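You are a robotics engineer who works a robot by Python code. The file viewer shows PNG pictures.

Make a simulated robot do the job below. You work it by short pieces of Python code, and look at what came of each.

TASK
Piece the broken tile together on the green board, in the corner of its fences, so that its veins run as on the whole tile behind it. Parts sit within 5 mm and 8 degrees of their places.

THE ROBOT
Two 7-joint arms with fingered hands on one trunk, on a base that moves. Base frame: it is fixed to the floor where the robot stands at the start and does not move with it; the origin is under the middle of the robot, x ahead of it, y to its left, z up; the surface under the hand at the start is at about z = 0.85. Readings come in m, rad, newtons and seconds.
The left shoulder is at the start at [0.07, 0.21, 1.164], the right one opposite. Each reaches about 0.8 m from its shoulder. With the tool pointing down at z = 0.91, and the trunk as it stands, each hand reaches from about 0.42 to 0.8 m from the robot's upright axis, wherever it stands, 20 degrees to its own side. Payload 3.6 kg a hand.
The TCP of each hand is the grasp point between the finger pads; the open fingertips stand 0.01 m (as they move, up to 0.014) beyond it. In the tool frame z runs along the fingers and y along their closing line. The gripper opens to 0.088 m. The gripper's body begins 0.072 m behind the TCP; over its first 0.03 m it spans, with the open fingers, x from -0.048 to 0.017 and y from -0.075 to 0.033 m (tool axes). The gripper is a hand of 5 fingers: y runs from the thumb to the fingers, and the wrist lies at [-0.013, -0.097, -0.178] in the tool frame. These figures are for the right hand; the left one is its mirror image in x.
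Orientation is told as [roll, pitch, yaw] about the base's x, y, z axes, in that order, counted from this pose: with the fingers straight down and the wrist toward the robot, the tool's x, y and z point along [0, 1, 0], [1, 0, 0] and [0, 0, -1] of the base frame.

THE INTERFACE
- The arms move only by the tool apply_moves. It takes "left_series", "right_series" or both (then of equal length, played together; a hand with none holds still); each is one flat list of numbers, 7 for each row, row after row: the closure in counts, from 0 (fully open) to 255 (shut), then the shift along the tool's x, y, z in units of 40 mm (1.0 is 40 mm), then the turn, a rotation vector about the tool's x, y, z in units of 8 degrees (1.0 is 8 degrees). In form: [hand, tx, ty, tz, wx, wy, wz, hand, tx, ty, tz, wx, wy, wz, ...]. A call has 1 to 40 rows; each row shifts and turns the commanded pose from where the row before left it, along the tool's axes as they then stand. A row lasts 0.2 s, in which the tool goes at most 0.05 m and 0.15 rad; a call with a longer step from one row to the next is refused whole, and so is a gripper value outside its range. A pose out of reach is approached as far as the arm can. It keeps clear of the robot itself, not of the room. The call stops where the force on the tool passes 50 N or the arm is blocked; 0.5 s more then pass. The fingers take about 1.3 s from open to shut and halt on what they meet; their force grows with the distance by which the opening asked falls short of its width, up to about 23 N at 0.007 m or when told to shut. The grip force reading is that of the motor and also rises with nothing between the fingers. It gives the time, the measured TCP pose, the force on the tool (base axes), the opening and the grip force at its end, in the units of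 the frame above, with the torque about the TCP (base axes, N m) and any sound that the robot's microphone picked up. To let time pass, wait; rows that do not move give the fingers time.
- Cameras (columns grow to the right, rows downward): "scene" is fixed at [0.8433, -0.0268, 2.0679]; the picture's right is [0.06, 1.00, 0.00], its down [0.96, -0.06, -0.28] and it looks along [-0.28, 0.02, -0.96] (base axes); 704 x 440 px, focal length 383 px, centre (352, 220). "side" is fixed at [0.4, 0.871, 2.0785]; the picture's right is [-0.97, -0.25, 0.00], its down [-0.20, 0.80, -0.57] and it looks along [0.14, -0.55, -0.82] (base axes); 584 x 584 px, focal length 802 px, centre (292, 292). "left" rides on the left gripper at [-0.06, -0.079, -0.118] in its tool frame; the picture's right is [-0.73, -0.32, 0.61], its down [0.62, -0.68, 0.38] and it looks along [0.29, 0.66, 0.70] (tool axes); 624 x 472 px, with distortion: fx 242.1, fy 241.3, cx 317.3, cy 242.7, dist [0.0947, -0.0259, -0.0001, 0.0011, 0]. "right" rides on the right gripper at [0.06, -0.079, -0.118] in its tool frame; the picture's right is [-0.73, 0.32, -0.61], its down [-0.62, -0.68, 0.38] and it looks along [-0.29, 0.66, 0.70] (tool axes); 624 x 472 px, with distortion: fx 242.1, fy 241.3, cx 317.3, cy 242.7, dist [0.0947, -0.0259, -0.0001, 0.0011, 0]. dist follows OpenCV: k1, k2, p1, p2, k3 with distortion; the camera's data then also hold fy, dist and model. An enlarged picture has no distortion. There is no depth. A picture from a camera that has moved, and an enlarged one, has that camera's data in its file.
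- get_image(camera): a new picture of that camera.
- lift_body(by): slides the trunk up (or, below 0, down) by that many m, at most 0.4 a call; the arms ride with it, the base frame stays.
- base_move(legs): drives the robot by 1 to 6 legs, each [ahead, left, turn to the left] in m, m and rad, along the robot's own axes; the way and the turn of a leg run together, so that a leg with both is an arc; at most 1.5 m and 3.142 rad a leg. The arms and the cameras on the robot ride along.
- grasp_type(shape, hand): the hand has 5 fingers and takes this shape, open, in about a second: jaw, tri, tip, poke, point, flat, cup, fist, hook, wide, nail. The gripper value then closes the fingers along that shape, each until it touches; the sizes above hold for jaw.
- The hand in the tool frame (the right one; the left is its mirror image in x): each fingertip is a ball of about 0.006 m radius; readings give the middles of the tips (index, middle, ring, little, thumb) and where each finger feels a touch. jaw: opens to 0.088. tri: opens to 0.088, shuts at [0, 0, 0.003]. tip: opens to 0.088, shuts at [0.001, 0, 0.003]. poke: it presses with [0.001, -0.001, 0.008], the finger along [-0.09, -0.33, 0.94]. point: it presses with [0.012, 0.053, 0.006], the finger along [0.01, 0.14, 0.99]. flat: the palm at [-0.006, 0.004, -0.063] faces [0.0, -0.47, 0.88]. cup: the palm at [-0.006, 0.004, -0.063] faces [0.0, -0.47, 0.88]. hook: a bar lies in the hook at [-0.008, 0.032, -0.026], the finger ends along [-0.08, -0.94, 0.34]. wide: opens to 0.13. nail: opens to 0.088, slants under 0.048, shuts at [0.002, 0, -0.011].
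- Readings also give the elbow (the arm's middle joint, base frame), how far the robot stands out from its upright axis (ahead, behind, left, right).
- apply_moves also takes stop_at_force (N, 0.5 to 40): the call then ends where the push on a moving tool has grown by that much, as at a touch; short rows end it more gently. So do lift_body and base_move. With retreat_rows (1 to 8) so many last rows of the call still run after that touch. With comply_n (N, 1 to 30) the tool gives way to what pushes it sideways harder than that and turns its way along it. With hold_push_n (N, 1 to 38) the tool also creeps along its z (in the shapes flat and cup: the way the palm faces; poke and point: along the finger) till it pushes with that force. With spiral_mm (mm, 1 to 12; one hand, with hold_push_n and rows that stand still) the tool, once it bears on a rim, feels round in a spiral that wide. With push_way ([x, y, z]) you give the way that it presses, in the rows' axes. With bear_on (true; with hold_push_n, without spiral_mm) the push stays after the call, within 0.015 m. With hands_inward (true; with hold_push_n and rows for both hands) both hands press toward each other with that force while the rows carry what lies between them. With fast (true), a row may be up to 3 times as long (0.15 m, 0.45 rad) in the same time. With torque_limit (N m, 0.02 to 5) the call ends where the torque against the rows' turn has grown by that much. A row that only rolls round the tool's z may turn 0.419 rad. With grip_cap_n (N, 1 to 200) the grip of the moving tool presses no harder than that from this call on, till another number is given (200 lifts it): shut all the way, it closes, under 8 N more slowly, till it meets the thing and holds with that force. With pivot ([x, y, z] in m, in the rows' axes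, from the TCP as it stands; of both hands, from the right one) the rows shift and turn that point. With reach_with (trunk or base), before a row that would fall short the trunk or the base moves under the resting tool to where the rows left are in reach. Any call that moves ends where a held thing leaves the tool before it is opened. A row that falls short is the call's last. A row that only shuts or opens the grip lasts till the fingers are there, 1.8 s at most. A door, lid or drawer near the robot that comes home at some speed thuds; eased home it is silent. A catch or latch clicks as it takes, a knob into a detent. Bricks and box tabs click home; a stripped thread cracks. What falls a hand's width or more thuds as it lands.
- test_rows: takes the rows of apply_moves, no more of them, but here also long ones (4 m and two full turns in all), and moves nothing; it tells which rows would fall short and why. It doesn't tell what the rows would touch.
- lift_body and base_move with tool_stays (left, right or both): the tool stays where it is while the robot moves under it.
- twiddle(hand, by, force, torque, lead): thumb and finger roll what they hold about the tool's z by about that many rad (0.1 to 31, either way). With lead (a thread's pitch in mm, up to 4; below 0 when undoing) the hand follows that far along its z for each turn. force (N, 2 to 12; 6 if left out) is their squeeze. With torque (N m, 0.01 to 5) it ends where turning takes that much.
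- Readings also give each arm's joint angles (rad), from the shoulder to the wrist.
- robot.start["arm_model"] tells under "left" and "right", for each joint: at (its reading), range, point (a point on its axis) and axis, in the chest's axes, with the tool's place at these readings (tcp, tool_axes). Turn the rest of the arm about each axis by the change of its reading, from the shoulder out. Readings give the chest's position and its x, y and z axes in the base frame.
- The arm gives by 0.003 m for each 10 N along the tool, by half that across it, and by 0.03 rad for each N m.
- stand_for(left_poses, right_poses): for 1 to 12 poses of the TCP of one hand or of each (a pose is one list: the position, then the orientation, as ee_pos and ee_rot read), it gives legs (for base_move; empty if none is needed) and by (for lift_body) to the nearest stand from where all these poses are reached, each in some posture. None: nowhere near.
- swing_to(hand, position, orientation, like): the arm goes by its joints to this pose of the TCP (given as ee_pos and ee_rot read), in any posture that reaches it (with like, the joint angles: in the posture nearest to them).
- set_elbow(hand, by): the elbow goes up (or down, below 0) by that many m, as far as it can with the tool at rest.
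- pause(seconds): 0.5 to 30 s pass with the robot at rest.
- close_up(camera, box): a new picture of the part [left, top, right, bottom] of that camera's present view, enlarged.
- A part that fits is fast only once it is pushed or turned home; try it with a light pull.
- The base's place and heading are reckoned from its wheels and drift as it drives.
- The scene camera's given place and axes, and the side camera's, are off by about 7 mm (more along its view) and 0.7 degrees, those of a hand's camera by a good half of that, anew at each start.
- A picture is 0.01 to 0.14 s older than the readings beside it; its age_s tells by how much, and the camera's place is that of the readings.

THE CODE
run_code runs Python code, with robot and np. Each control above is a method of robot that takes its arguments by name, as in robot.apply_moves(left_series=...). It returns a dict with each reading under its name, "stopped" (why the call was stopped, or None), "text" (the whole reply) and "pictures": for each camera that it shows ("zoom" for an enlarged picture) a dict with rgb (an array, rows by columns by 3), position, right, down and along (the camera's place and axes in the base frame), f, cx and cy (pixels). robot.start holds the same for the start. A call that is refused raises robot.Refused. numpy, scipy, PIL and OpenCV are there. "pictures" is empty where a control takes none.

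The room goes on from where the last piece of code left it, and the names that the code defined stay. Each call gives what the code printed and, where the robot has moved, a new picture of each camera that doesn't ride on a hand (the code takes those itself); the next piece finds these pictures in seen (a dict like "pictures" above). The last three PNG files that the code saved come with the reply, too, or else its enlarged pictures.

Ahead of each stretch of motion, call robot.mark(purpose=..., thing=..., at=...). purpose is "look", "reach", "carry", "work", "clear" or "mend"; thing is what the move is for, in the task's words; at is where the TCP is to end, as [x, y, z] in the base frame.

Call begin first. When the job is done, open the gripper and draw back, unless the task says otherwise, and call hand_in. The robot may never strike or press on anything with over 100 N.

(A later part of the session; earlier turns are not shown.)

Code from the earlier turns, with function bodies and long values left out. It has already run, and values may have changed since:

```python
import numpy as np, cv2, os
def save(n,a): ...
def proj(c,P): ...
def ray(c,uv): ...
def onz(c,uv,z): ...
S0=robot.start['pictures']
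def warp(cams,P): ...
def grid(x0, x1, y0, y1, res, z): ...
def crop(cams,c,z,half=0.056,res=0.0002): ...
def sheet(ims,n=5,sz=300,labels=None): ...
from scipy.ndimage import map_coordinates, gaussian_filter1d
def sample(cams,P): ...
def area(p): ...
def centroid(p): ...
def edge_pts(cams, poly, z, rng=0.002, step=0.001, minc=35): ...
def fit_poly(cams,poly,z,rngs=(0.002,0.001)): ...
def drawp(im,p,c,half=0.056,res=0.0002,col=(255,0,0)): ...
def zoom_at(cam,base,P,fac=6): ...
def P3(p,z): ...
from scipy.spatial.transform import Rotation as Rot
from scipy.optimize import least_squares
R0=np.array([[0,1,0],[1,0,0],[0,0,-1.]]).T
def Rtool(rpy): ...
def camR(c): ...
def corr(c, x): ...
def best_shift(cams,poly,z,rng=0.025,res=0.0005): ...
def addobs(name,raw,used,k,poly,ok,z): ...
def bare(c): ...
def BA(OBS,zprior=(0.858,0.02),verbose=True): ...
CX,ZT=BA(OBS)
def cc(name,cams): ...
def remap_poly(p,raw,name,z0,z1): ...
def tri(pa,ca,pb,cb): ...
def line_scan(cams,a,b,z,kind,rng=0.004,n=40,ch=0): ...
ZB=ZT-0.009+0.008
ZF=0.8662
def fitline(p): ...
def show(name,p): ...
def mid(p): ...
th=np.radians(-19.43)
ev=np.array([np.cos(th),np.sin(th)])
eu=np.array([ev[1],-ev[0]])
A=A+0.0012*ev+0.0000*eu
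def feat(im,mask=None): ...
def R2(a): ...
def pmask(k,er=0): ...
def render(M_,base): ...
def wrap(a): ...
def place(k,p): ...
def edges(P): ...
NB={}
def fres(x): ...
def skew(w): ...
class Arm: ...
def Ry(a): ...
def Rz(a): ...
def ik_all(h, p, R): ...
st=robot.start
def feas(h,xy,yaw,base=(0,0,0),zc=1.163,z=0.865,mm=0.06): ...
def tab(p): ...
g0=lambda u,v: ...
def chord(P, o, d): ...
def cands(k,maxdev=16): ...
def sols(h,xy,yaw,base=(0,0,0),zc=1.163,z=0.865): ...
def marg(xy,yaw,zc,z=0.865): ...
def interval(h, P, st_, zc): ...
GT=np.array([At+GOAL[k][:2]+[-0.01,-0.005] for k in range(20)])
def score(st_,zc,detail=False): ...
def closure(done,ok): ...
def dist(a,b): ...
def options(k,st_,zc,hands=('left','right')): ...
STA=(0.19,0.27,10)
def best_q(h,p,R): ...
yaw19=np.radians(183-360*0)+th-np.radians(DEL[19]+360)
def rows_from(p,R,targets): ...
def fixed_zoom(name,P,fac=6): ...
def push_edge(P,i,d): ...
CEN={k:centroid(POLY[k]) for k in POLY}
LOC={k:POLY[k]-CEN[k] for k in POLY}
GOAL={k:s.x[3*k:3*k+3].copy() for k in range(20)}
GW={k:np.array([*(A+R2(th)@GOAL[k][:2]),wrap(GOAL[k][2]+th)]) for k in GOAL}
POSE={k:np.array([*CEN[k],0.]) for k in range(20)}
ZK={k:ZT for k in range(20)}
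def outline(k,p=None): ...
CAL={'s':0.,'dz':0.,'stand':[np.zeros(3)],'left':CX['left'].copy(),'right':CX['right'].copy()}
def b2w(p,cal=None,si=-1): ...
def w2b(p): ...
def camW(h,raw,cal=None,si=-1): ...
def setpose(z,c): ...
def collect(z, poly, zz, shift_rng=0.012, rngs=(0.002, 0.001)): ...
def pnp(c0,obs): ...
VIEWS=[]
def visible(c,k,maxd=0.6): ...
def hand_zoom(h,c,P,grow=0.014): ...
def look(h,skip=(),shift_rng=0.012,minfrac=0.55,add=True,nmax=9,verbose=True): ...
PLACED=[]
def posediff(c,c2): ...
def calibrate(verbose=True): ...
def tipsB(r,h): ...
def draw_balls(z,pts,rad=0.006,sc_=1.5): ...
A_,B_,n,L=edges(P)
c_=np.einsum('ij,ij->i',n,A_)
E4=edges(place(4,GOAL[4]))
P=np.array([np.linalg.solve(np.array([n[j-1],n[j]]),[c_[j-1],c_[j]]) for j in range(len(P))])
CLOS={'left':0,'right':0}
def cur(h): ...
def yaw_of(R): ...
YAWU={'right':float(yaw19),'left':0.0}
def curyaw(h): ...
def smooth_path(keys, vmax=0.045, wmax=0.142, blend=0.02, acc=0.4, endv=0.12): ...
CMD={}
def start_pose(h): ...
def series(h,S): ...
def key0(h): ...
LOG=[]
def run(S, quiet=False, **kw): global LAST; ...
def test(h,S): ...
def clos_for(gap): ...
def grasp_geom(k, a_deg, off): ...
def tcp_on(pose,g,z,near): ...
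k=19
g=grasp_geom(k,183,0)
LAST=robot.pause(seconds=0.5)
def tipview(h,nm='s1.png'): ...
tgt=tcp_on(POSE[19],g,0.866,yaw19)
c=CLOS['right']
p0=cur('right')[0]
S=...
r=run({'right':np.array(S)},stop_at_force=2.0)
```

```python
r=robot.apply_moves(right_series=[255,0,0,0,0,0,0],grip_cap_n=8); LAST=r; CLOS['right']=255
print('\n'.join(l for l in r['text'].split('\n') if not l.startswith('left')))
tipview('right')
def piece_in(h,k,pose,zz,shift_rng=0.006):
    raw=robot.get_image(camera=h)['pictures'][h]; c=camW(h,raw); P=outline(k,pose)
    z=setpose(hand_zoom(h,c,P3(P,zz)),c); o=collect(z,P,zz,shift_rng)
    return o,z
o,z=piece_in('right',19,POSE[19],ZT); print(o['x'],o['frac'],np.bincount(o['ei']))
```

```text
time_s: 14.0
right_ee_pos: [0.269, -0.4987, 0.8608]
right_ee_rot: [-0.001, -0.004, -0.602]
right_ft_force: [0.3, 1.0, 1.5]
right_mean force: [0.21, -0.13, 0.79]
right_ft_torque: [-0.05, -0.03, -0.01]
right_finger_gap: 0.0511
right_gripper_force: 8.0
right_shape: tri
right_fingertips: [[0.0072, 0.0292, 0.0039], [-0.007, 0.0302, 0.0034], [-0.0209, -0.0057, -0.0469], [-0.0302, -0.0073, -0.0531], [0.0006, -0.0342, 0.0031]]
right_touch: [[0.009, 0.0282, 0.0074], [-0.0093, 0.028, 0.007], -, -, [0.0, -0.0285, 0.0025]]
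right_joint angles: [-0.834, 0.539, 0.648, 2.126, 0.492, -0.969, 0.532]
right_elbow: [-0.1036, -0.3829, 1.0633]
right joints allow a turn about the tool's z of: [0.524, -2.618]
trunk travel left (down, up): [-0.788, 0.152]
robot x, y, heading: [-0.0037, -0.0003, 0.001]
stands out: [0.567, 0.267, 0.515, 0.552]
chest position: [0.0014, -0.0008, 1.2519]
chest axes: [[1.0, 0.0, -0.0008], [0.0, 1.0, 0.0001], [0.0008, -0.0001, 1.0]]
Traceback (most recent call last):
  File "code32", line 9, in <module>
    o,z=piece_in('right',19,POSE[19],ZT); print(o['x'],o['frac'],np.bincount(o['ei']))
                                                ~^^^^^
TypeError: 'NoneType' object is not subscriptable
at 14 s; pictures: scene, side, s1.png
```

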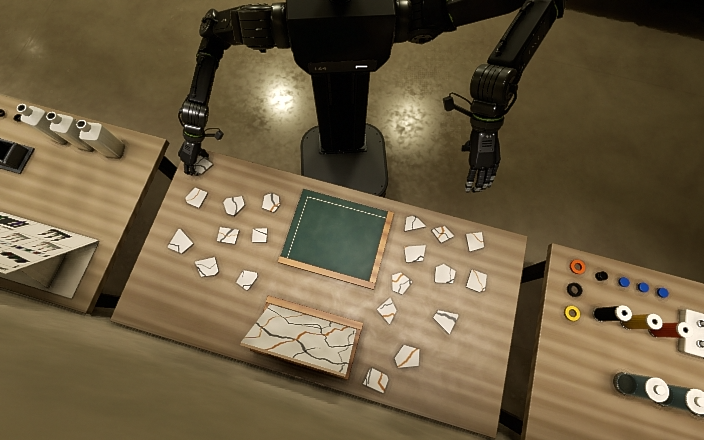

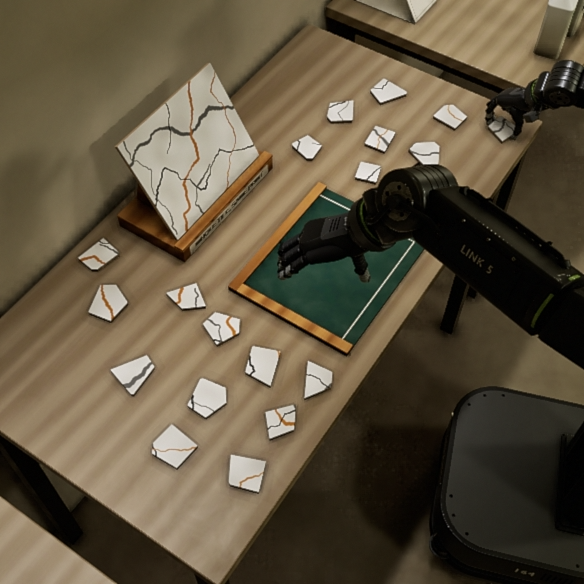

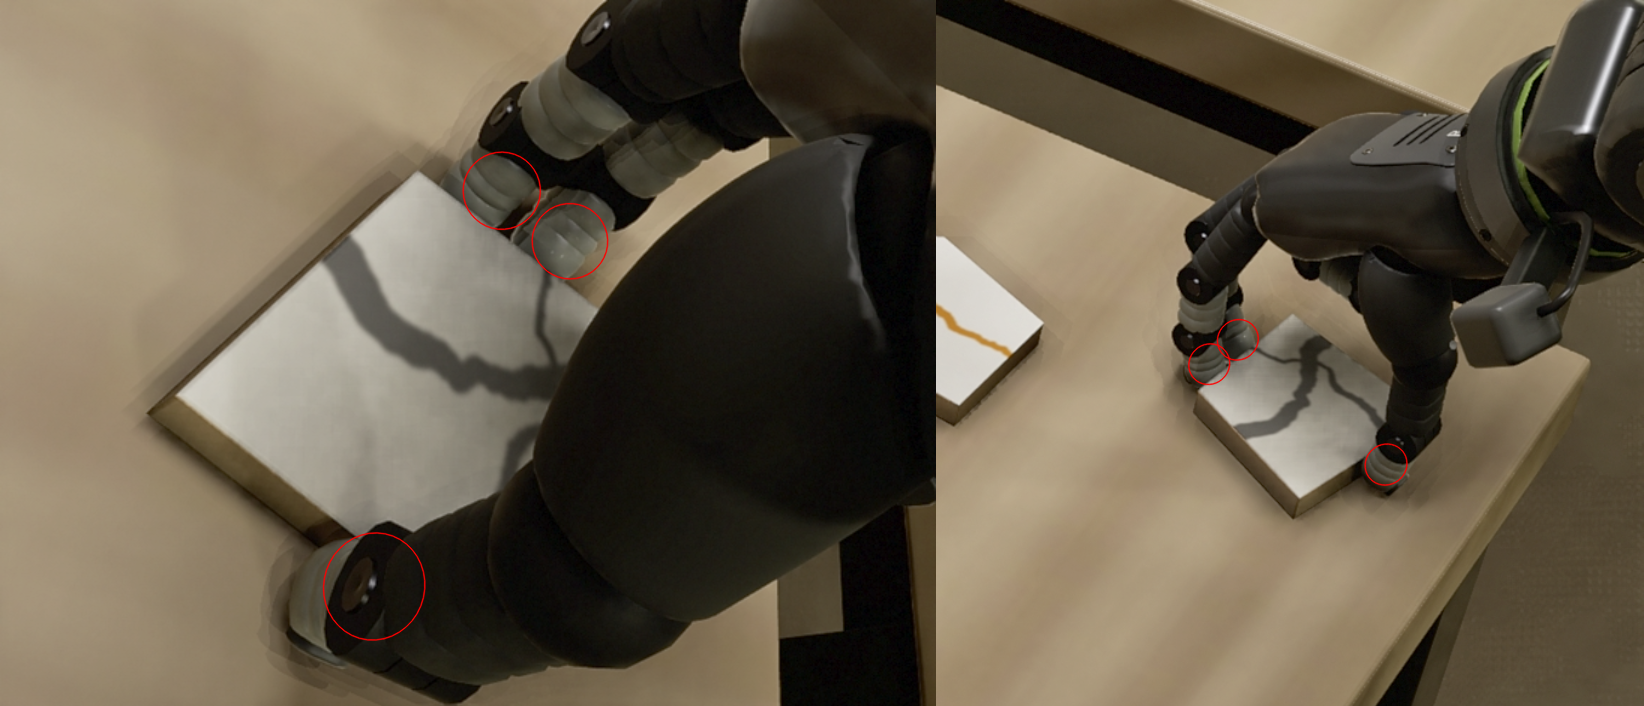

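```python
im=crop([z],CEN[19],ZT); save('s1.png',np.hstack([drawp(im,outline(19),CEN[19]),cv2.resize(z['rgb'],(740,560))]))
print(best_shift([z],outline(19),ZT,0.006),[len(e) for e in edge_pts([z],outline(19),ZT,0.003)],im[280,200],im[280,100],bare(z))
```

```text
[-0.0005  0.006 ] [0, 0, 1, 40] [148 143 128] [177 173 160] {'position': array([ 0.23638592, -0.40019082,  0.9750362 ]), 'right': array([-0.13938854, -0.78369057,  0.60530977]), 'down': array([-0.91625153, -0.12976941, -0.37900269]), 'along': array([ 0.37557153, -0.60744464, -0.69996932]), 'f': 738.8, 'cx': 375.5, 'cy': 87.4, 'age_s': 0.046}
at 14 s; pictures: s1.png
```

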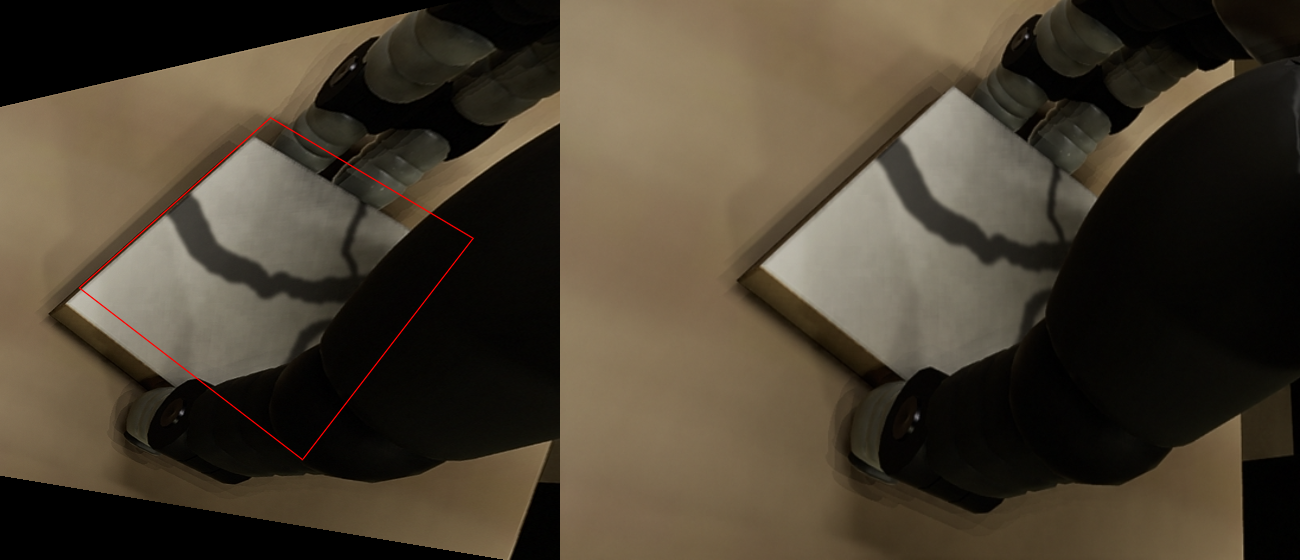

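```python
CT={}
for h in('left','right'):
    R=Rtool(st[h+'_ee_rot']); M=R0@R.T; c=S0[h]
    CT[h]=dict(position=M@(c['position']-st[h+'_ee_pos']),right=M@c['right'],down=M@c['down'],along=M@c['along'],**{a:c[a] for a in('f','fy','cx','cy','dist')})
def coarse(cams,loc,pose,zz,rng=0.006,arng=8,res=0.0004):
    half=np.abs(loc).max()*1.45+rng+0.003; c=pose[:2]
    im=warp(cams,grid(c[0]-half,c[0]+half,c[1]-half,c[1]+half,res,zz)).astype(np.float32)
    B=cv2.GaussianBlur(np.log(im[...,2]+25),(0,0),1.2); gy,gx=np.gradient(B)  # rows: -x, cols: -y
    wh=cv2.GaussianBlur(((im[...,2]>0.74*im[...,0])&(im[...,2]>70)).astype(np.float32),(0,0),1)
    m=int(rng/res); di,dj=np.meshgrid(np.arange(-m,m+1),np.arange(-m,m+1),indexing='ij'); best=(-1,)
    for a in np.radians(np.arange(-arng,arng+0.1,1.0)):
        P=loc@R2(pose[2]+a).T; A_,B_,n,L=edges(P); pts=[];ns=[]
        for i in range(len(P)):
            t=np.arange(0.001,L[i],0.002)/L[i]; pts.append(A_[i]+t[:,None]*(B_[i]-A_[i])); ns.append(np.repeat(n[i:i+1],len(t),0))
        pts=np.concatenate(pts); ns=np.concatenate(ns)
        ij=np.round((half-pts)/res).astype(int); ii=ij[:,0,None,None]+di; jj=ij[:,1,None,None]+dj
        i2=np.round((half-pts+ns*0.0012)/res).astype(int)
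        gn=gy[ii,jj]*ns[:,0,None,None]+gx[ii,jj]*ns[:,1,None,None]; gt=np.abs(-gy[ii,jj]*ns[:,1,None,None]+gx[ii,jj]*ns[:,0,None,None])
        sc_=(np.sqrt(np.clip(gn-1.5*gt,0,0.15))*wh[i2[:,0,None,None]+di,i2[:,1,None,None]+dj]).mean(0); i,j=np.unravel_index(sc_.argmax(),sc_.shape)
        if sc_[i,j]>best[0]: best=(sc_[i,j],np.array([c[0]-(i-m)*res,c[1]-(j-m)*res,pose[2]+a]))
    return best[1]
def edge_pts2(cams,poly,z,rng):
    s=np.sign(area(poly)); res=[]; ts=np.arange(-rng-0.0012,rng+0.0012,0.0001)
    for i in range(len(poly)):
        a,b=poly[i],poly[(i+1)%len(poly)]; L=np.linalg.norm(b-a); d=(b-a)/L; n=s*np.array([d[1],-d[0]]); ls=np.arange(0.0015,L-0.0015,0.001); pts=[]
        if len(ls):
            I=sample(cams,P3(a+ls[:,None,None]*d+ts[None,:,None]*n,z)); B=gaussian_filter1d(I[...,2],1.5,axis=1); g=np.gradient(B,axis=1)
        for j in range(len(ls)):
            if np.isnan(B[j]).any(): continue
            k=12+np.argmin(g[j,12:-12]); ins=I[j,k-11:k-7].mean(0); out=I[j,k+7:k+11].mean(0)
            if ins[2]-out[2]<0.17*ins[2] or ins[2]<0.74*ins[0] or ins[2]<60: continue
            w=np.clip(-g[j,k-5:k+6]-0.3*(-g[j,k]),0,None); pts.append(a+ls[j]*d+(w@ts[k-5:k+6])/w.sum()*n)
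        res.append(np.array(pts).reshape(-1,2))
    return res
def fit_piece(cams,loc,pose,zz,zsig=None,rng=0.006,arng=8):
    # cams: list of posed zooms (each fitted on its own rays); returns pose, z, edge counts, rms
    pose=coarse(cams[:1],loc,np.array(pose),zz,rng,arng) if rng else np.array(pose); A_,B_,n,L=edges(loc); x=np.array([*pose,zz])
    for r_ in(0.0012,0.0007):
        O=[];D=[];EI=[]
        for z in cams:
            E=edge_pts2([z],loc@R2(x[2]).T+x[:2],x[3],r_); pts=P3(np.concatenate(E),x[3])
            O.append(np.repeat(z['position'][None],len(pts),0)); D.append(pts-z['position']); EI.append(np.concatenate([np.full(len(e),i) for i,e in enumerate(E)]).astype(int))
        O,D,EI=map(np.concatenate,(O,D,EI))
        if len(EI)<15: return None
        def f(y):
            P=O[:,:2]+D[:,:2]*((y[3]-O[:,2])/D[:,2])[:,None]
            return np.concatenate([np.einsum('ij,ij->i',(P-y[:2])@R2(y[2])-A_[EI],n[EI])/0.0002,[(y[3]-zz)/(zsig or 1e-6)*2],(y[:2]-pose[:2])/0.002])
        x=least_squares(f,x,loss='cauchy',x_scale=[.001,.001,.03,.001]).x
    r=f(x)[:-3]*0.0002; keep=np.abs(r)<0.0005
    return x[:3],x[3],np.bincount(EI[keep],minlength=len(loc)),float(np.sqrt((r[keep]**2).mean()))
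def inhand(h,k,g,save_as=None,guess=None):
    c=corr(CT[h],CAL[h]); loc=LOC[k]/(1+CAL['s'])
    pose=np.array([*(-R2(-g[1])@g[0]),-g[1]]) if guess is None else guess; zz=-0.001
    z=setpose(hand_zoom(h,c,P3(loc@R2(pose[2]).T+pose[:2],zz)),c); res=fit_piece([z],loc,pose,zz,0.001)
    if res is None: print('no shard found in hand'); save('ih.png',z['rgb']); return None
    p,z2,cnt,rms=res; print('in hand: off mm',((p[:2]-pose[:2])*1000).round(1),'deg',np.degrees(p[2]-pose[2]).round(1),'top z',round(z2*1000,1),cnt,'rms',round(rms*1000,2))
    if save_as: save(save_as,drawp(crop([z],np.zeros(2),z2),loc@R2(p[2]).T+p[:2],np.zeros(2)))
    return p,z2
IH=inhand('right',19,g,'s1.png')
```

```text
in hand: off mm [-2.4  0.3] deg -0.1 top z -0.2 [34  0 27 47] rms 0.1
at 14 s; pictures: s1.png
```

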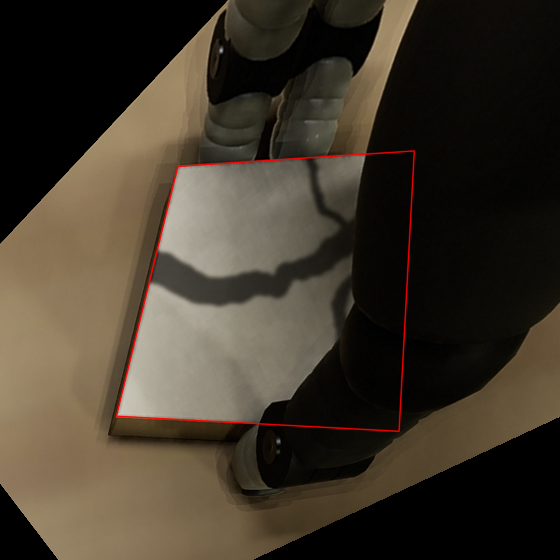

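```python
EST={'right':(np.array([0.2683,-0.4981,0.8602]),Rz(yaw19)@R0),'left':(np.array([0.5036,0.2642,1.2614]),Rz(0.001)@R0)}
def start_pose(h): return EST[h]
def curyaw(h): return YAWU[h]+wrap(yaw_of(EST[h][1])-YAWU[h])
def run(S,quiet=False,gain=0.4,**kw):
    global LAST
    n=max(len(v) for v in S.values()); S={h:np.concatenate([v,np.repeat(np.array(v)[-1:],n-len(v),0)]) for h,v in S.items()}
    r=robot.apply_moves(**{h+'_series':series(h,v) for h,v in S.items()},**kw); LAST=r; LOG.append((S,{a:b for a,b in r.items() if a!='pictures'}))
    for h,v in S.items():
        CLOS[h]=v[-1,4]; p,R=cur(h); err=p-v[-1,:3]; Rt=Rz(v[-1,3])@R0; er=Rot.from_matrix(R@Rt.T).as_rotvec()
        if r['stopped'] is None and np.linalg.norm(err[:2])<0.004 and np.linalg.norm(er)<0.03:
            YAWU[h]=v[-1,3]; pe=v[-1,:3]+gain*err
            if 'hold_push_n' in kw or abs(err[2])>0.004: pe[2]=p[2]
            EST[h]=(pe,Rot.from_rotvec(gain*er).as_matrix()@Rt)
        else:
            j=np.argmin(np.linalg.norm(v[:,:3]-p,axis=1)+0.1*np.abs(wrap(v[:,3]-yaw_of(R)))); YAWU[h]=v[j,3]; pe=p.copy(); Re=R
            if 'stop_at_force' in kw and np.linalg.norm((v[j,:3]-p)[:2])<0.003: pe[:2]=v[j,:2]+gain*(p-v[j,:3])[:2]; Rt=Rz(v[j,3])@R0; Re=Rot.from_rotvec(gain*Rot.from_matrix(R@Rt.T).as_rotvec()).as_matrix()@Rt
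            EST[h]=(pe,Re)
        if not quiet or r['stopped']: print(h,'n',n,'t',r['time_s'],'stop',(r['stopped'] or '')[:90],'pos',p,'err',(err*1000).round(1),'rot',er.round(3),'F',r[h+'_ft_force'],'gap',r[h+'_finger_gap'],'grip',r[h+'_gripper_force'])
    return r
k0=key0('right'); rg=(GT[19]+[-0.008,0]-np.array(STA[:2]))@R2(np.radians(STA[2]))
for via in[None,(0.40,-0.38,0.3),(0.45,-0.3,0.4)]:
    keys=[k0,[*k0[:2],0.92,k0[3],255]]
    if via: keys.append([via[0],via[1],0.92,k0[3]+(np.radians(173)-k0[3])*via[2],255])
    keys+=[[*rg,0.92,np.radians(173),255],[*rg,0.868,np.radians(173),255]]
    S=smooth_path(keys,blend=0.04); print(via,len(S),test('right',S))
```

```text
None 30 every row is in reach
(0.4, -0.38, 0.3) 30 every row is in reach
(0.45, -0.3, 0.4) 30 every row is in reach
at 14 s; pictures: scene, side
```

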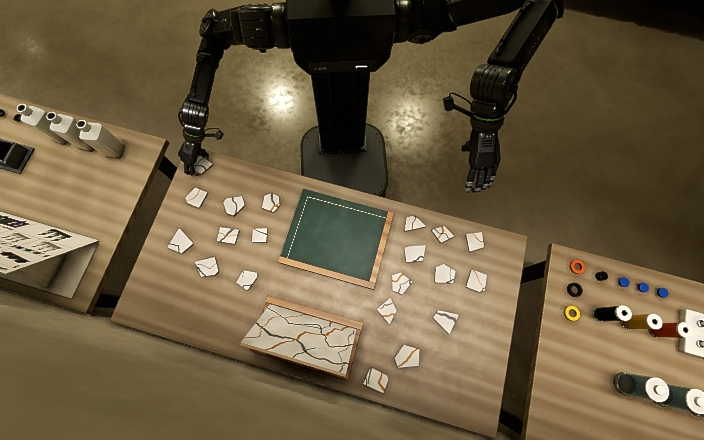

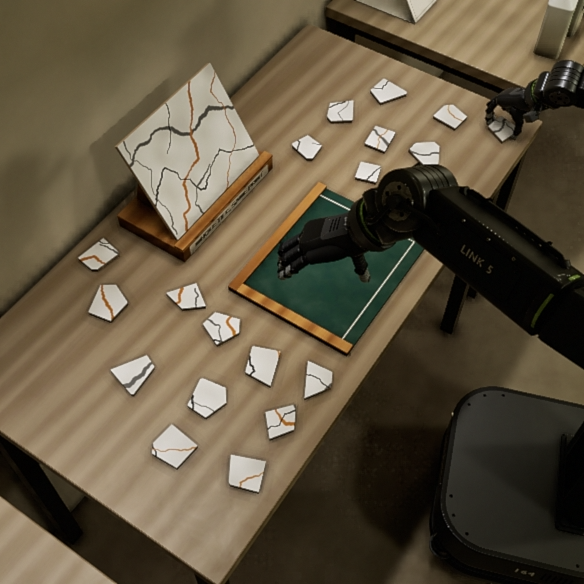

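```python
def goal_at(k): return [float(v) for v in w2b([*GW[k][:2],0.868])]
robot.mark(purpose='carry',thing='corner shard of the broken tile',at=goal_at(19))
S=smooth_path([k0,[*k0[:2],0.885,k0[3],255],[0.30,-0.46,0.925,k0[3]+0.4,255],[0.38,-0.33,0.925,np.radians(65),255]],blend=0.03)
r=run({'right':S}); print(r['right_joint angles'],r['right_touch'] if 'right_touch' in r else None)
IH=inhand('right',19,g,'s1.png')
look('right',skip=[19]); calibrate()
```

```text
right n 16 t 17.8 stop  pos [ 0.3807 -0.3287  0.9266] err [0.7 1.3 1.6] rot [ 0.005 -0.001  0.004] F [0.1, 0.4, -0.7] gap 0.0476 grip 8.1
[-0.281, 1.283, -0.007, 1.965, 1.721, -0.974, -0.955] [[0.007, 0.0248, 0.0029], [-0.0065, 0.0257, 0.0034], None, None, [0.0003, -0.027, 0.003]]
in hand: off mm [-1.5  0.2] deg -0.7 top z -0.9 [ 1  0  5 27] rms 0.02
right sees [15] rms 0.12 shift mm [(-2.7, -1.6)]
scale -0.0049(0.0023) dz 0.0013(0.0021) stand [ 2.5  1.1 -1.7] [1.7 1.8 2.6]
L [-1.6  3.3 -2.8  0.5  3.2 -1.1] [1.9 1.7 1.6 2.1 1.9 2.2]
R [ 1.2  3.8  0.4 -4.2 -9.5 -5.1] [1.8 1.8 1.8 1.9 1.6 2.1]
res [0.4, 0.4, 0.6, 0.6, 0.5]
at 18 s; pictures: scene, side, s1.png
```

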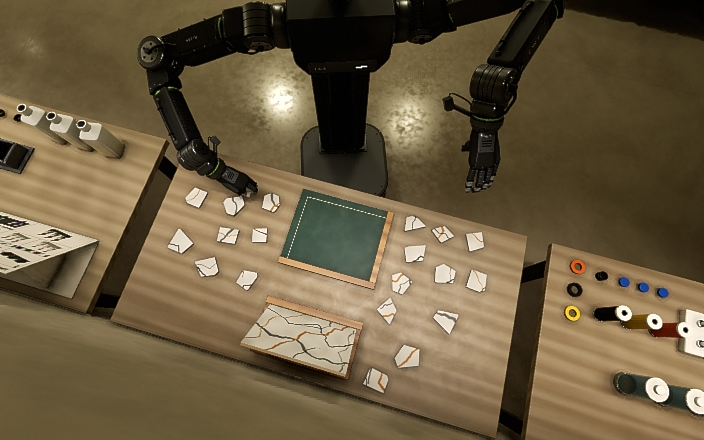

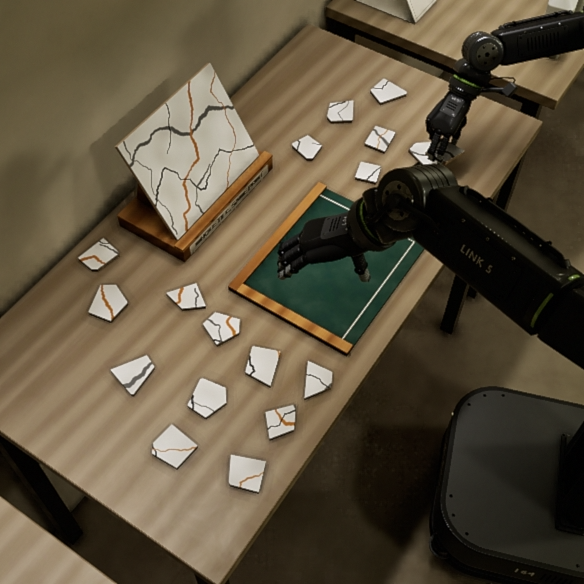

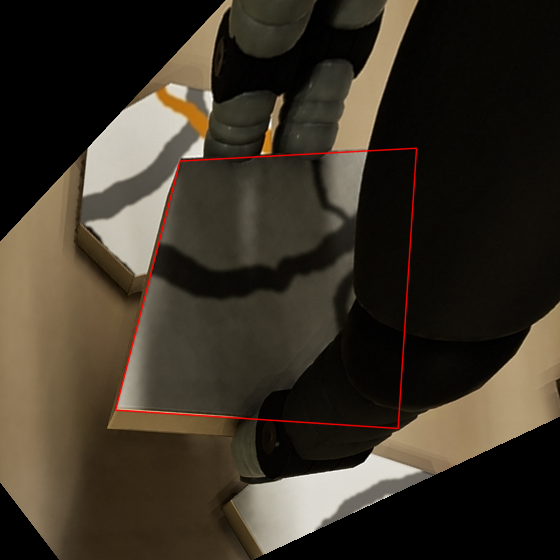

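```python
def drive_to(st_,at=None):
    global LAST
    pw=st_[0]*ev-st_[1]*eu; hd=np.radians(st_[2])+th
    pb=w2b([*pw,0.86])[:2]; hb=hd-CAL['stand'][-1][2]; x,y,h0=LAST['robot x, y, heading']
    pb=pb-R2(hb)@[0.004,0]
    d=R2(-h0)@(pb-[x,y]); t=wrap(hb-h0)
    V=np.eye(2) if abs(t)<1e-4 else np.array([[np.sin(t)/t,-(1-np.cos(t))/t],[(1-np.cos(t))/t,np.sin(t)/t]])
    a=np.linalg.solve(V,d); print('leg',a.round(3),round(t,3))
    r=robot.base_move(legs=[[float(a[0]),float(a[1]),float(t)]]); LAST=r
    print(r['stopped'],r['time_s'],r['robot x, y, heading'],'wanted',pb.round(4),round(hb,4),r['chest position'])
    for h in EST: YAWU[h]+=t; EST[h]=cur(h)
    CAL['stand']=list(CAL['stand'])+[CAL['stand'][-1].copy()]
    return r
r=drive_to(STA); print(r['right_ee_pos'],r['right_ee_rot'],r['right_finger_gap'],r['left_ee_pos'])
save('s1.png',robot.get_image(camera='right')['pictures']['right']['rgb']); save('s2.png',robot.get_image(camera='left')['pictures']['left']['rgb'])
```

```text
leg [0.248 0.213] -0.164
None 20.4 [0.266, 0.2009, -0.165] wanted [0.2608 0.1914] -0.1628 [0.2684, 0.1969, 1.2524]
[0.5871, -0.1879, 0.9247] [0.003, -0.006, 0.973] 0.0476 [0.8055, 0.3758, 1.2605]
at 20 s; pictures: scene, side, s1.png, s2.png
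```

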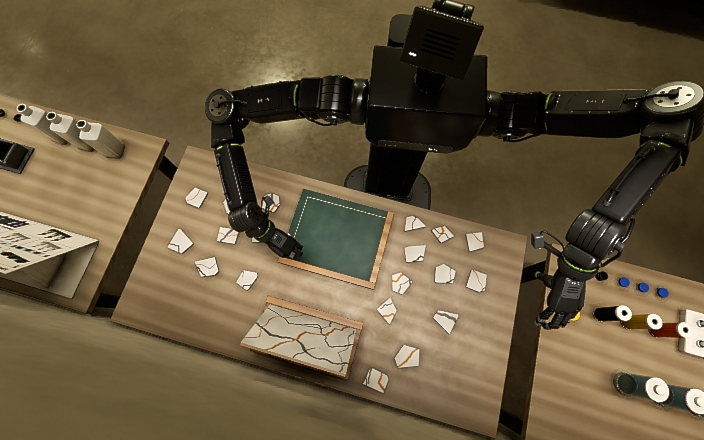

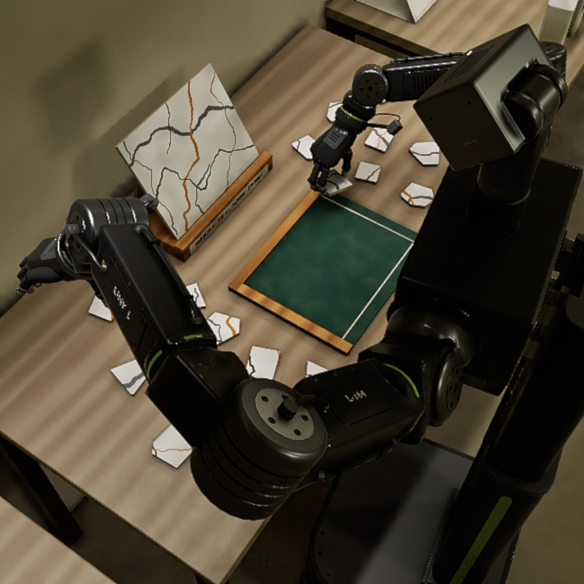

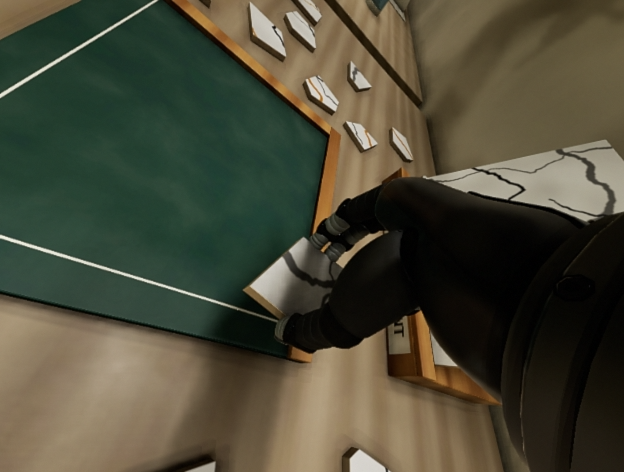

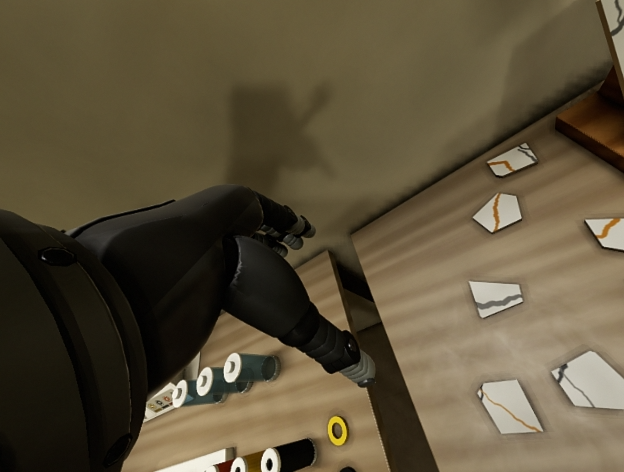

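```python
def bw(u,v): return A+u*eu-v*ev       # board coordinates: u to the right, v toward the robot
def uv(p): p=np.asarray(p)[...,:2]; return np.stack([(p-A)@eu,-(p-A)@ev],-1)
def board_zooms(name): return [fixed_zoom(name,P3(bw(u,v),ZB)) for u in(0.02,0.13,0.25) for v in(0.02,0.11,0.2)]
BS,BD=board_zooms('scene'),board_zooms('side')
for z_ in(ZB,ZB+0.001):
  for nm,cams in(('scene',BS),('side',BD)):
    p=uv(line_scan(cams,bw(0.01,0.2163),bw(0.25,0.2163),z_,'peak',0.003)); q=uv(line_scan(cams,bw(0.2705,0.06),bw(0.2705,0.2),z_,'peak',0.003))
    print(round(z_,4),nm,np.polyfit(p[:,0]-0.135,p[:,1],1).round(5),np.polyfit(q[:,1]-0.11,q[:,0],1).round(5))
for nm,cams in(('scene',BS),('side',BD)):
    p=uv(line_scan(cams,bw(0.01,0),bw(0.2,0),ZF,'down',0.003)); q=uv(line_scan(cams,bw(0,0.01),bw(0,0.22),ZF,'up',0.003))
    print(nm,'far',np.polyfit(p[:,0],p[:,1],1).round(5),'left',np.polyfit(q[:,1],q[:,0],1).round(5))
```

```text
0.8594 scene [-1.5000e-04  2.1648e-01] [-0.00532  0.2705 ]
0.8594 side [-1.1000e-04  2.1636e-01] [-1.7000e-04  2.7054e-01]
0.8604 scene [-1.4000e-04  2.1618e-01] [-0.00534  0.27031]
0.8604 side [-1.1000e-04  2.1664e-01] [-1.4000e-04  2.6977e-01]
scene far [ 0.00047 -0.00018] left [ 0.00128 -0.00018]
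side far [-0.0001   0.00016] left [7.0e-05 2.9e-04]
at 20 s; pictures: 179_zoom.png, 180_zoom.png, 181_zoom.png
```

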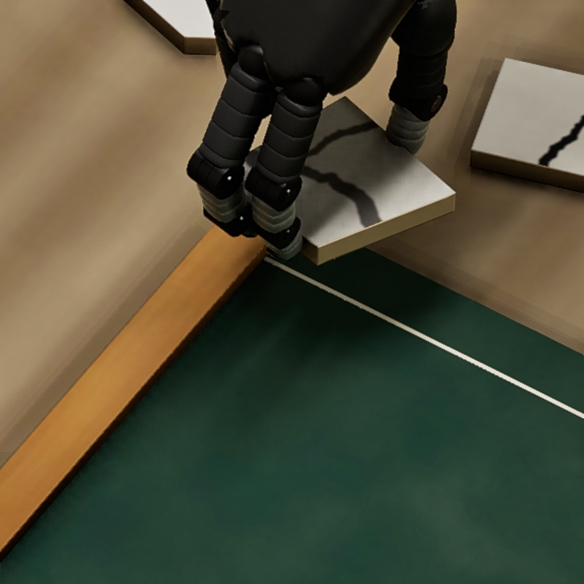

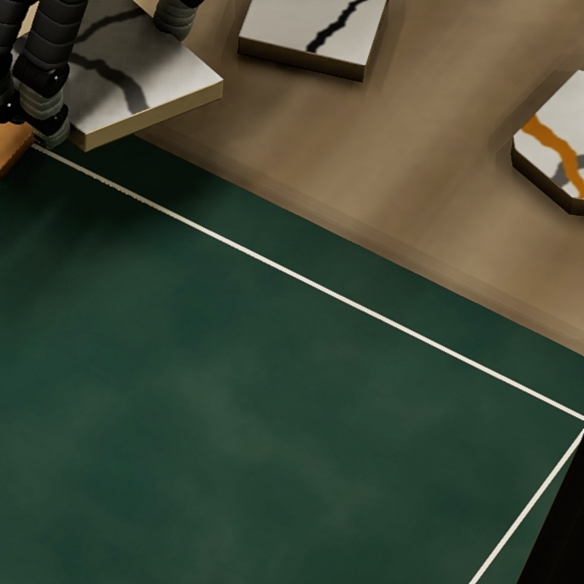

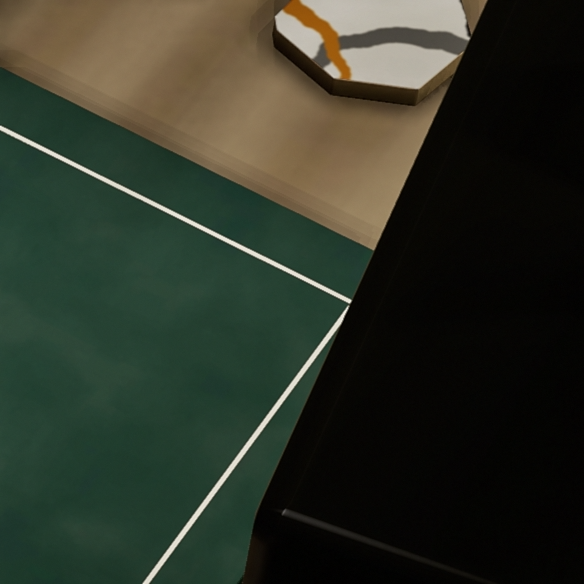

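```python
ZB=0.8595
NOM={k:np.array([*(A+R2(th)@(GOAL[k][:2]*1.0097)),GW[k][2]]) for k in GOAL}
def line_obs(h,c,rng=0.006):
    obs=[]
    for a,b in[(bw(0.005,0.2164),bw(0.265,0.2164)),(bw(0.2705,0.005),bw(0.2705,0.21))]:
        d=(b-a)/np.linalg.norm(b-a); nn=np.array([d[1],-d[0]]); ts=np.arange(-rng,rng,0.0001)
        for s0 in(0,1/3,2/3):
            Q=P3(np.array([a+(b-a)*s_ for s_ in np.linspace(s0,s0+1/3,20)]),ZB); dd=Q-c['position']; zz=dd@c['along']
            uv_=proj(c,Q); ok=(zz>0.03)&(np.hypot(dd@c['right'],dd@c['down'])<1.6*zz)&(uv_>6).all(1)&(uv_[:,0]<618)&(uv_[:,1]<466)
            if ok.sum()<6: continue
            Q=Q[ok]; z=setpose(hand_zoom(h,c,Q,0.008),c); pts=[]
            for q in Q:
                I=sample([z],P3(q[:2]+ts[:,None]*nn,ZB))
                if np.isnan(I).any(): continue
                R_=gaussian_filter1d(I[:,0],1.5); med=np.median(I,0)
                if R_.max()<2*med[0]+15 or med[1]<1.2*med[0]: continue
                w=np.clip(R_-(R_.max()+med[0])/2,0,None); t=w@ts/w.sum()
                if np.sqrt(w@(ts-t)**2/w.sum())>0.0006 or (w>0).sum()<9: continue
                pts.append(q[:2]+t*nn)
            if len(pts)>=4:
                dd=(P3(np.array(pts),ZB)-c['position'])@camR(c); m=len(pts)
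                obs.append(dict(ray=dd/dd[:,2:],n=np.repeat(nn[None],m,0),c=np.full(m,nn@a),z=np.full(m,ZB),off=np.mean(np.array(pts)@nn-nn@a)))
    return obs
def look(h,skip=(),shift_rng=0.006,minfrac=0.55,add=True,nmax=7,verbose=True):
    raw=robot.get_image(camera=h)['pictures'][h]; c=camW(h,raw); obs=[];ks=[]
    vis=sorted([k for k in POSE if k not in skip and k not in PLACED and visible(c,k)],key=lambda k:np.linalg.norm(POSE[k][:2]-c['position'][:2]))
    for k in vis:
        if len(ks)>=nmax: break
        z=setpose(hand_zoom(h,c,P3(outline(k),ZK[k]),0.008+shift_rng),c); o=collect(z,outline(k),ZK[k],shift_rng)
        if o and o['frac']>minfrac: obs.append(o); ks.append(k)
    lo=line_obs(h,c,max(0.005,shift_rng))
    if not obs: print(h,'sees no shard; lines',[round(o['off']*1000,1) for o in lo]); return raw,c,None
    c2,cov,rms=pnp(bare(c),obs+lo)
    if verbose: print(h,'sees',ks,'rms',rms.round(2),'shift mm',[tuple((o['x'][:2]*1000).round(1).tolist()) for o in obs][:4],'lines',[round(float(o['off'])*1000,1) for o in lo])
    if add and len(ks)+len(lo)/2>=2 and rms<0.6: VIEWS.append(dict(h=h,raw=bare(raw),cam=c2,cov=cov,si=len(CAL['stand'])-1))
    return raw,c,c2
look('left',skip=[19],shift_rng=0.02); calibrate(); look('right',skip=[19],shift_rng=0.008); calibrate()
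save('s1.png',np.zeros((8,8,3),np.uint8))
```

```text
left sees [4, 2, 1] rms 0.14 shift mm [(2.1, 2.1), (2.6, 2.2), (3.2, 2.3)] lines []
scale -0.0052(0.0023) dz 0.0013(0.0021) stand [-0.5 -0.6 -4.8] [2.1 2.  3.5]
L [-1.6  3.3 -2.7  0.3  3.1 -0.8] [1.8 1.7 1.6 2.1 1.9 2.2]
R [ 1.3  3.7  0.5 -4.2 -9.5 -5.1] [1.8 1.8 1.8 1.9 1.6 2.1]
res [0.5, 0.4, 0.6, 0.6, 0.5, 0.3]
right sees [6, 3] rms 0.13 shift mm [(-0.8, -2.1), (-1.2, -2.1)] lines [-0.3, -0.2, -0.9, -0.9, -0.8]
scale -0.0058(0.0017) dz 0.0015(0.0020) stand [-0.7 -0.4 -4.6] [1.1 1.1 2.1]
L [-1.8  3.1 -2.5  0.3  3.1 -0.9] [1.6 1.3 1.5 1.8 1.6 1.7]
R [ 1.6  3.4  0.8 -4.  -9.4 -5.4] [1.4 1.2 1.5 1.4 1.3 1.6]
res [0.5, 0.4, 0.6, 0.6, 0.5, 0.3, 0.4]
at 20 s; pictures: s1.png
```

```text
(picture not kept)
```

```python
def obstacles(k):
    O=[outline(j) for j in PLACED if j!=k]
    O.append(np.array([bw(-0.02,-0.02),bw(0.293,-0.02),bw(0.293,0),bw(-0.02,0)])); O.append(np.array([bw(-0.02,0),bw(0,0),bw(0,0.24),bw(-0.02,0.24)]))
    return O
def pdist(P,pts):
    A_,B_,n,L=edges(P); d=pts[:,None]-A_; t=np.clip((d*(B_-A_)).sum(-1)/L**2,0,1); dist=np.linalg.norm(d-t[...,None]*(B_-A_),axis=-1).min(1)
    s=(d*n).sum(-1).max(1); return np.where(s<0,s,dist)
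def polydist(P,Q): return min(pdist(P,Q).min(),pdist(Q,P).min())
def blocked(k):
    A_,B_,n,L=edges(outline(k,GW[k])); return [(i,NB[k,i],n[i],L[i]) for i in range(len(n)) if NB.get((k,i)) in PLACED+['far','left']]
def target_pose(k):
    # where the shard sits against the fences and the shards already laid
    B_=[b for b in blocked(k) if b[3]>0.01]; rows=[];rhs=[]; p0=(GW[k]+NOM[k])/2; A_,Bb,n,L=edges(outline(k,p0))
    for i,nb,n_,l in B_:
        for v in(A_[i],Bb[i]):
            if nb=='far': gap=uv(v)[1]; want=0.0001
            elif nb=='left': gap=uv(v)[0]; want=0.0001
            else:
                j=[jj for (kk,jj),q in NB.items() if kk==nb and q==k][0]; E=edges(outline(nb)); gap=(v-E[0][j])@E[2][j]; want=0.0003
            r_=v-p0[:2]; rows.append([n_[0],n_[1],r_[0]*n_[1]-r_[1]*n_[0]]); rhs.append(gap-want)
    M=np.vstack([rows,np.diag([0.25,0.25,0.03])]); d=np.linalg.lstsq(M,np.concatenate([rhs,np.zeros(3)]),rcond=None)[0]
    return p0+d
def tips_local(k,g,opening):
    # fingertip middles in the shard's own axes
    d=np.array([np.cos(g[1]),np.sin(g[1])]); l=np.array([-d[1],d[0]]); P=LOC[k]; out=[]
    for e,s_ in((0,-1),(0.0072,1),(-0.0072,1)):
        o=g[0]+l*e; ts=np.arange(0.01,0.06,0.0003); pts=o+s_*ts[:,None]*d; t=ts[np.argmax(pdist(P,pts)>0.006)]
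        out.append(o+s_*(t+opening)*d)
    return np.array(out)
def setdown_offset(k,g,T_,clear=0.003):
    O=obstacles(k); P=outline(k,T_); tips=tips_local(k,g,0.004)@R2(T_[2]).T+T_[:2]; tips0=tips_local(k,g,0.0)@R2(T_[2]).T+T_[:2]
    O=[Q for Q in O if polydist(P,Q)<0.06]; Bn=np.array([b[2] for b in blocked(k) if b[3]>0.01]); best=None
    for rad in np.arange(0.004,0.045,0.001):
        for a in np.radians(np.arange(0,360,3)):
            o=rad*np.array([np.cos(a),np.sin(a)])
            if (Bn@o>-clear).any(): continue
            tt=np.vstack([tips,tips0])+o; m1=min(pdist(Q,tt).min() for Q in O)-0.009
            if m1<0: continue
            m2=min(polydist(P+o,Q) for Q in O)-clear
            if m2<-0.0002: continue
            if best is None or min(m1,m2)>best[0]: best=(min(m1,m2),o)
        if best: return best[1]
def tcp_for(pose,ih,z,near):
    # TCP (base frame) that puts the held shard at pose (world)
    yw=pose[2]-ih[2]; pw=pose[:2]-R2(yw)@ih[:2]; p=w2b([*pw,ZT]); y=yw-CAL['stand'][-1][2]
    return [p[0],p[1],z,near+wrap(y-near)]
k=19; IHp=np.array([*(-R2(-g[1])@g[0]+[-0.002,0.0003]),-g[1]-0.005])
T_=target_pose(k); off=setdown_offset(k,g,T_); print(uv(T_)*1000,uv(A+off)*1000)
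SD=T_+[*off,0]; tgt=tcp_for(SD,IHp,0.884,np.radians(165)); print(tgt)
k0=key0('right'); S=smooth_path([k0,[*tgt[:2],0.925,tgt[3],255],[*tgt,255]],blend=0.04); t=test('right',S); print(len(S),t)
if t.startswith('every'):
    r=run({'right':S}); print(r['right_joint angles'])
    IH=inhand('right',19,g,'s1.png'); look('right',skip=[19]); calibrate()
    save('s2.png',robot.get_image(camera='right')['pictures']['right']['rgb'])
```

```text
[25.47122738 25.81141846] [ 3.62068235 19.66953633]
[np.float64(0.6458692485737582), np.float64(0.03885217862970537), 0.884, np.float64(2.8643860578454845)]
17 every row is in reach
right n 17 t 24.8 stop  pos [0.6453 0.039  0.8844] err [-0.6  0.1  0.4] rot [-0.003 -0.001 -0.005] F [-1.6, 0.1, -1.3] gap 0.0475 grip 7.6
[1.485, 0.394, -2.068, 1.482, 2.154, -1.33, -2.149]
in hand: off mm [-0.8  0.1] deg -0.4 top z -0.3 [13  0 25 47] rms 0.13
right sees no shard; lines [np.float64(-1.1), np.float64(-1.2), np.float64(-1.4)]
scale -0.0058(0.0017) dz 0.0015(0.0020) stand [-0.7 -0.4 -4.6] [1.1 1.1 2.1]
L [-1.8  3.1 -2.5  0.3  3.1 -0.9] [1.6 1.3 1.5 1.8 1.6 1.7]
R [ 1.6  3.4  0.8 -4.  -9.4 -5.4] [1.4 1.2 1.5 1.4 1.3 1.6]
res [0.5, 0.4, 0.6, 0.6, 0.5, 0.3, 0.4]
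at 25 s; pictures: scene, side, s1.png, s2.png
```

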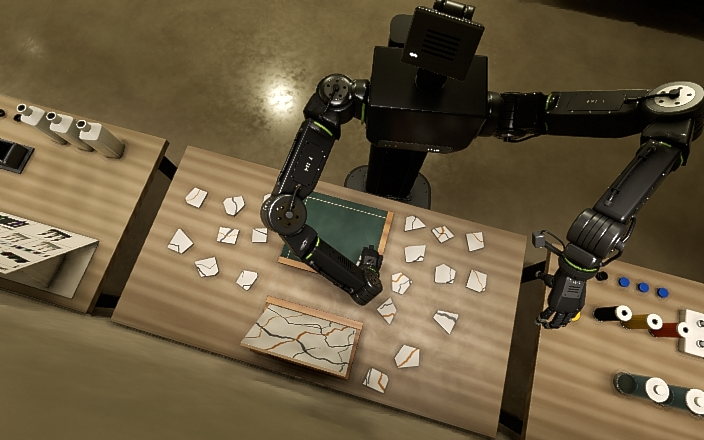

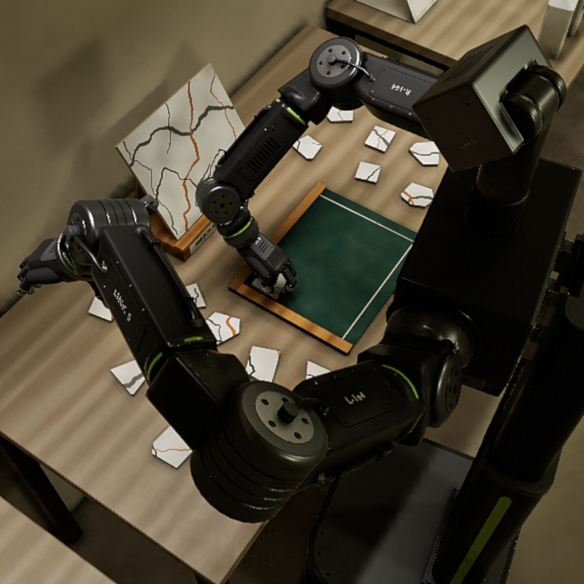

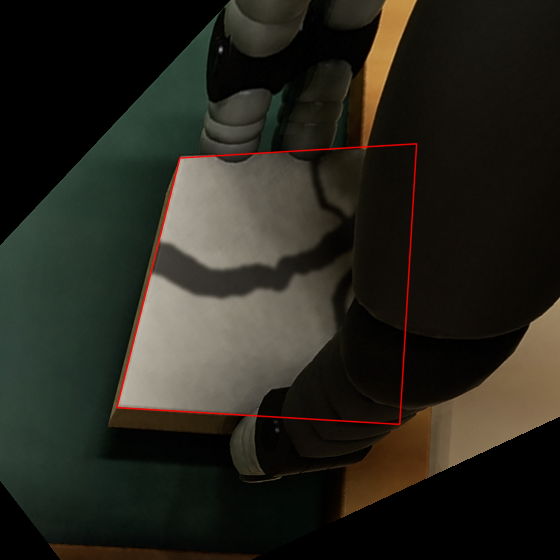

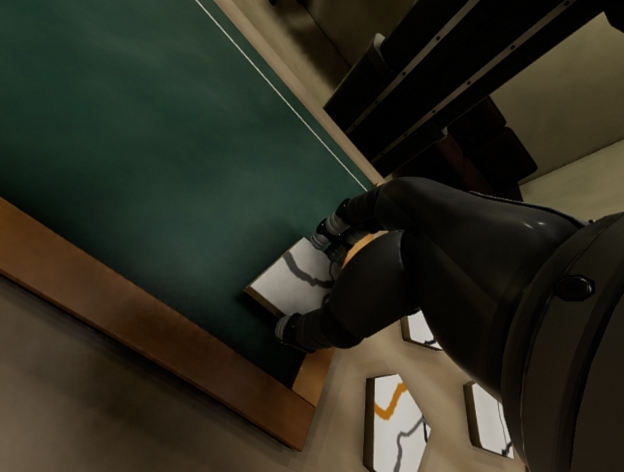

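```python
def held_pose(h,ih,meas=False):
    p,R=cur(h) if meas else EST[h]; yw=yaw_of(R)+CAL['stand'][-1][2]; pw=b2w(p)
    return np.array([*(pw[:2]+R2(yw)@ih[0][:2]),yw+ih[0][2]]),pw[2]+ih[1]
hp,hz=held_pose('right',IH); print('by arm',uv(hp)*1000,np.degrees(wrap(hp[2]-GW[19][2])),hz)
zs=fixed_zoom('side',P3(hp[:2],hz)); res=fit_piece([zs],LOC[19],hp,hz); print('by side',res and (uv(res[0])*1000,np.degrees(wrap(res[0][2]-GW[19][2])),res[2:]))
raw=robot.get_image(camera='right')['pictures']['right']; c=camW('right',raw)
zf=setpose(hand_zoom('right',c,P3(np.array([bw(-0.02,-0.02),bw(0.08,-0.02),bw(0.08,0.02),bw(-0.02,0.03)]),ZF),0.003),c)
p=uv(line_scan([zf],bw(0.03,0),bw(0.08,0),ZF,'down',0.004)); q=uv(line_scan([zf],bw(0,0.001),bw(0,0.008),ZF,'up',0.004)); print('fence seen at v',np.median(p[:,1])*1000,'u',np.median(q[:,0])*1000, 'reading minus est',uv(A+(cur('right')[0]-EST['right'][0])[:2])*1000)
im=crop([zf],bw(0.02,0.02),ZF); im=np.clip(255*(im/255.)**0.6,0,255).astype(np.uint8)
for Q in obstacles(19): im=drawp(im,Q,bw(0.02,0.02))
save('s1.png',np.hstack([im,drawp(crop([zs],hp[:2],hz),outline(19,hp),hp[:2])]))
```

```text
by arm [28.94873317 46.90490521] -0.26234118427345426 0.885255207066956
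by side (array([22.93862491, 47.66888828]), np.float64(2.752189459806008), (array([11,  2,  8,  2]), 0.00012984438258214104))
fence seen at v -1.8614699958667495 u 3.09247145012942 reading minus est [0.02997637 0.35160155]
at 25 s; pictures: s1.png
```

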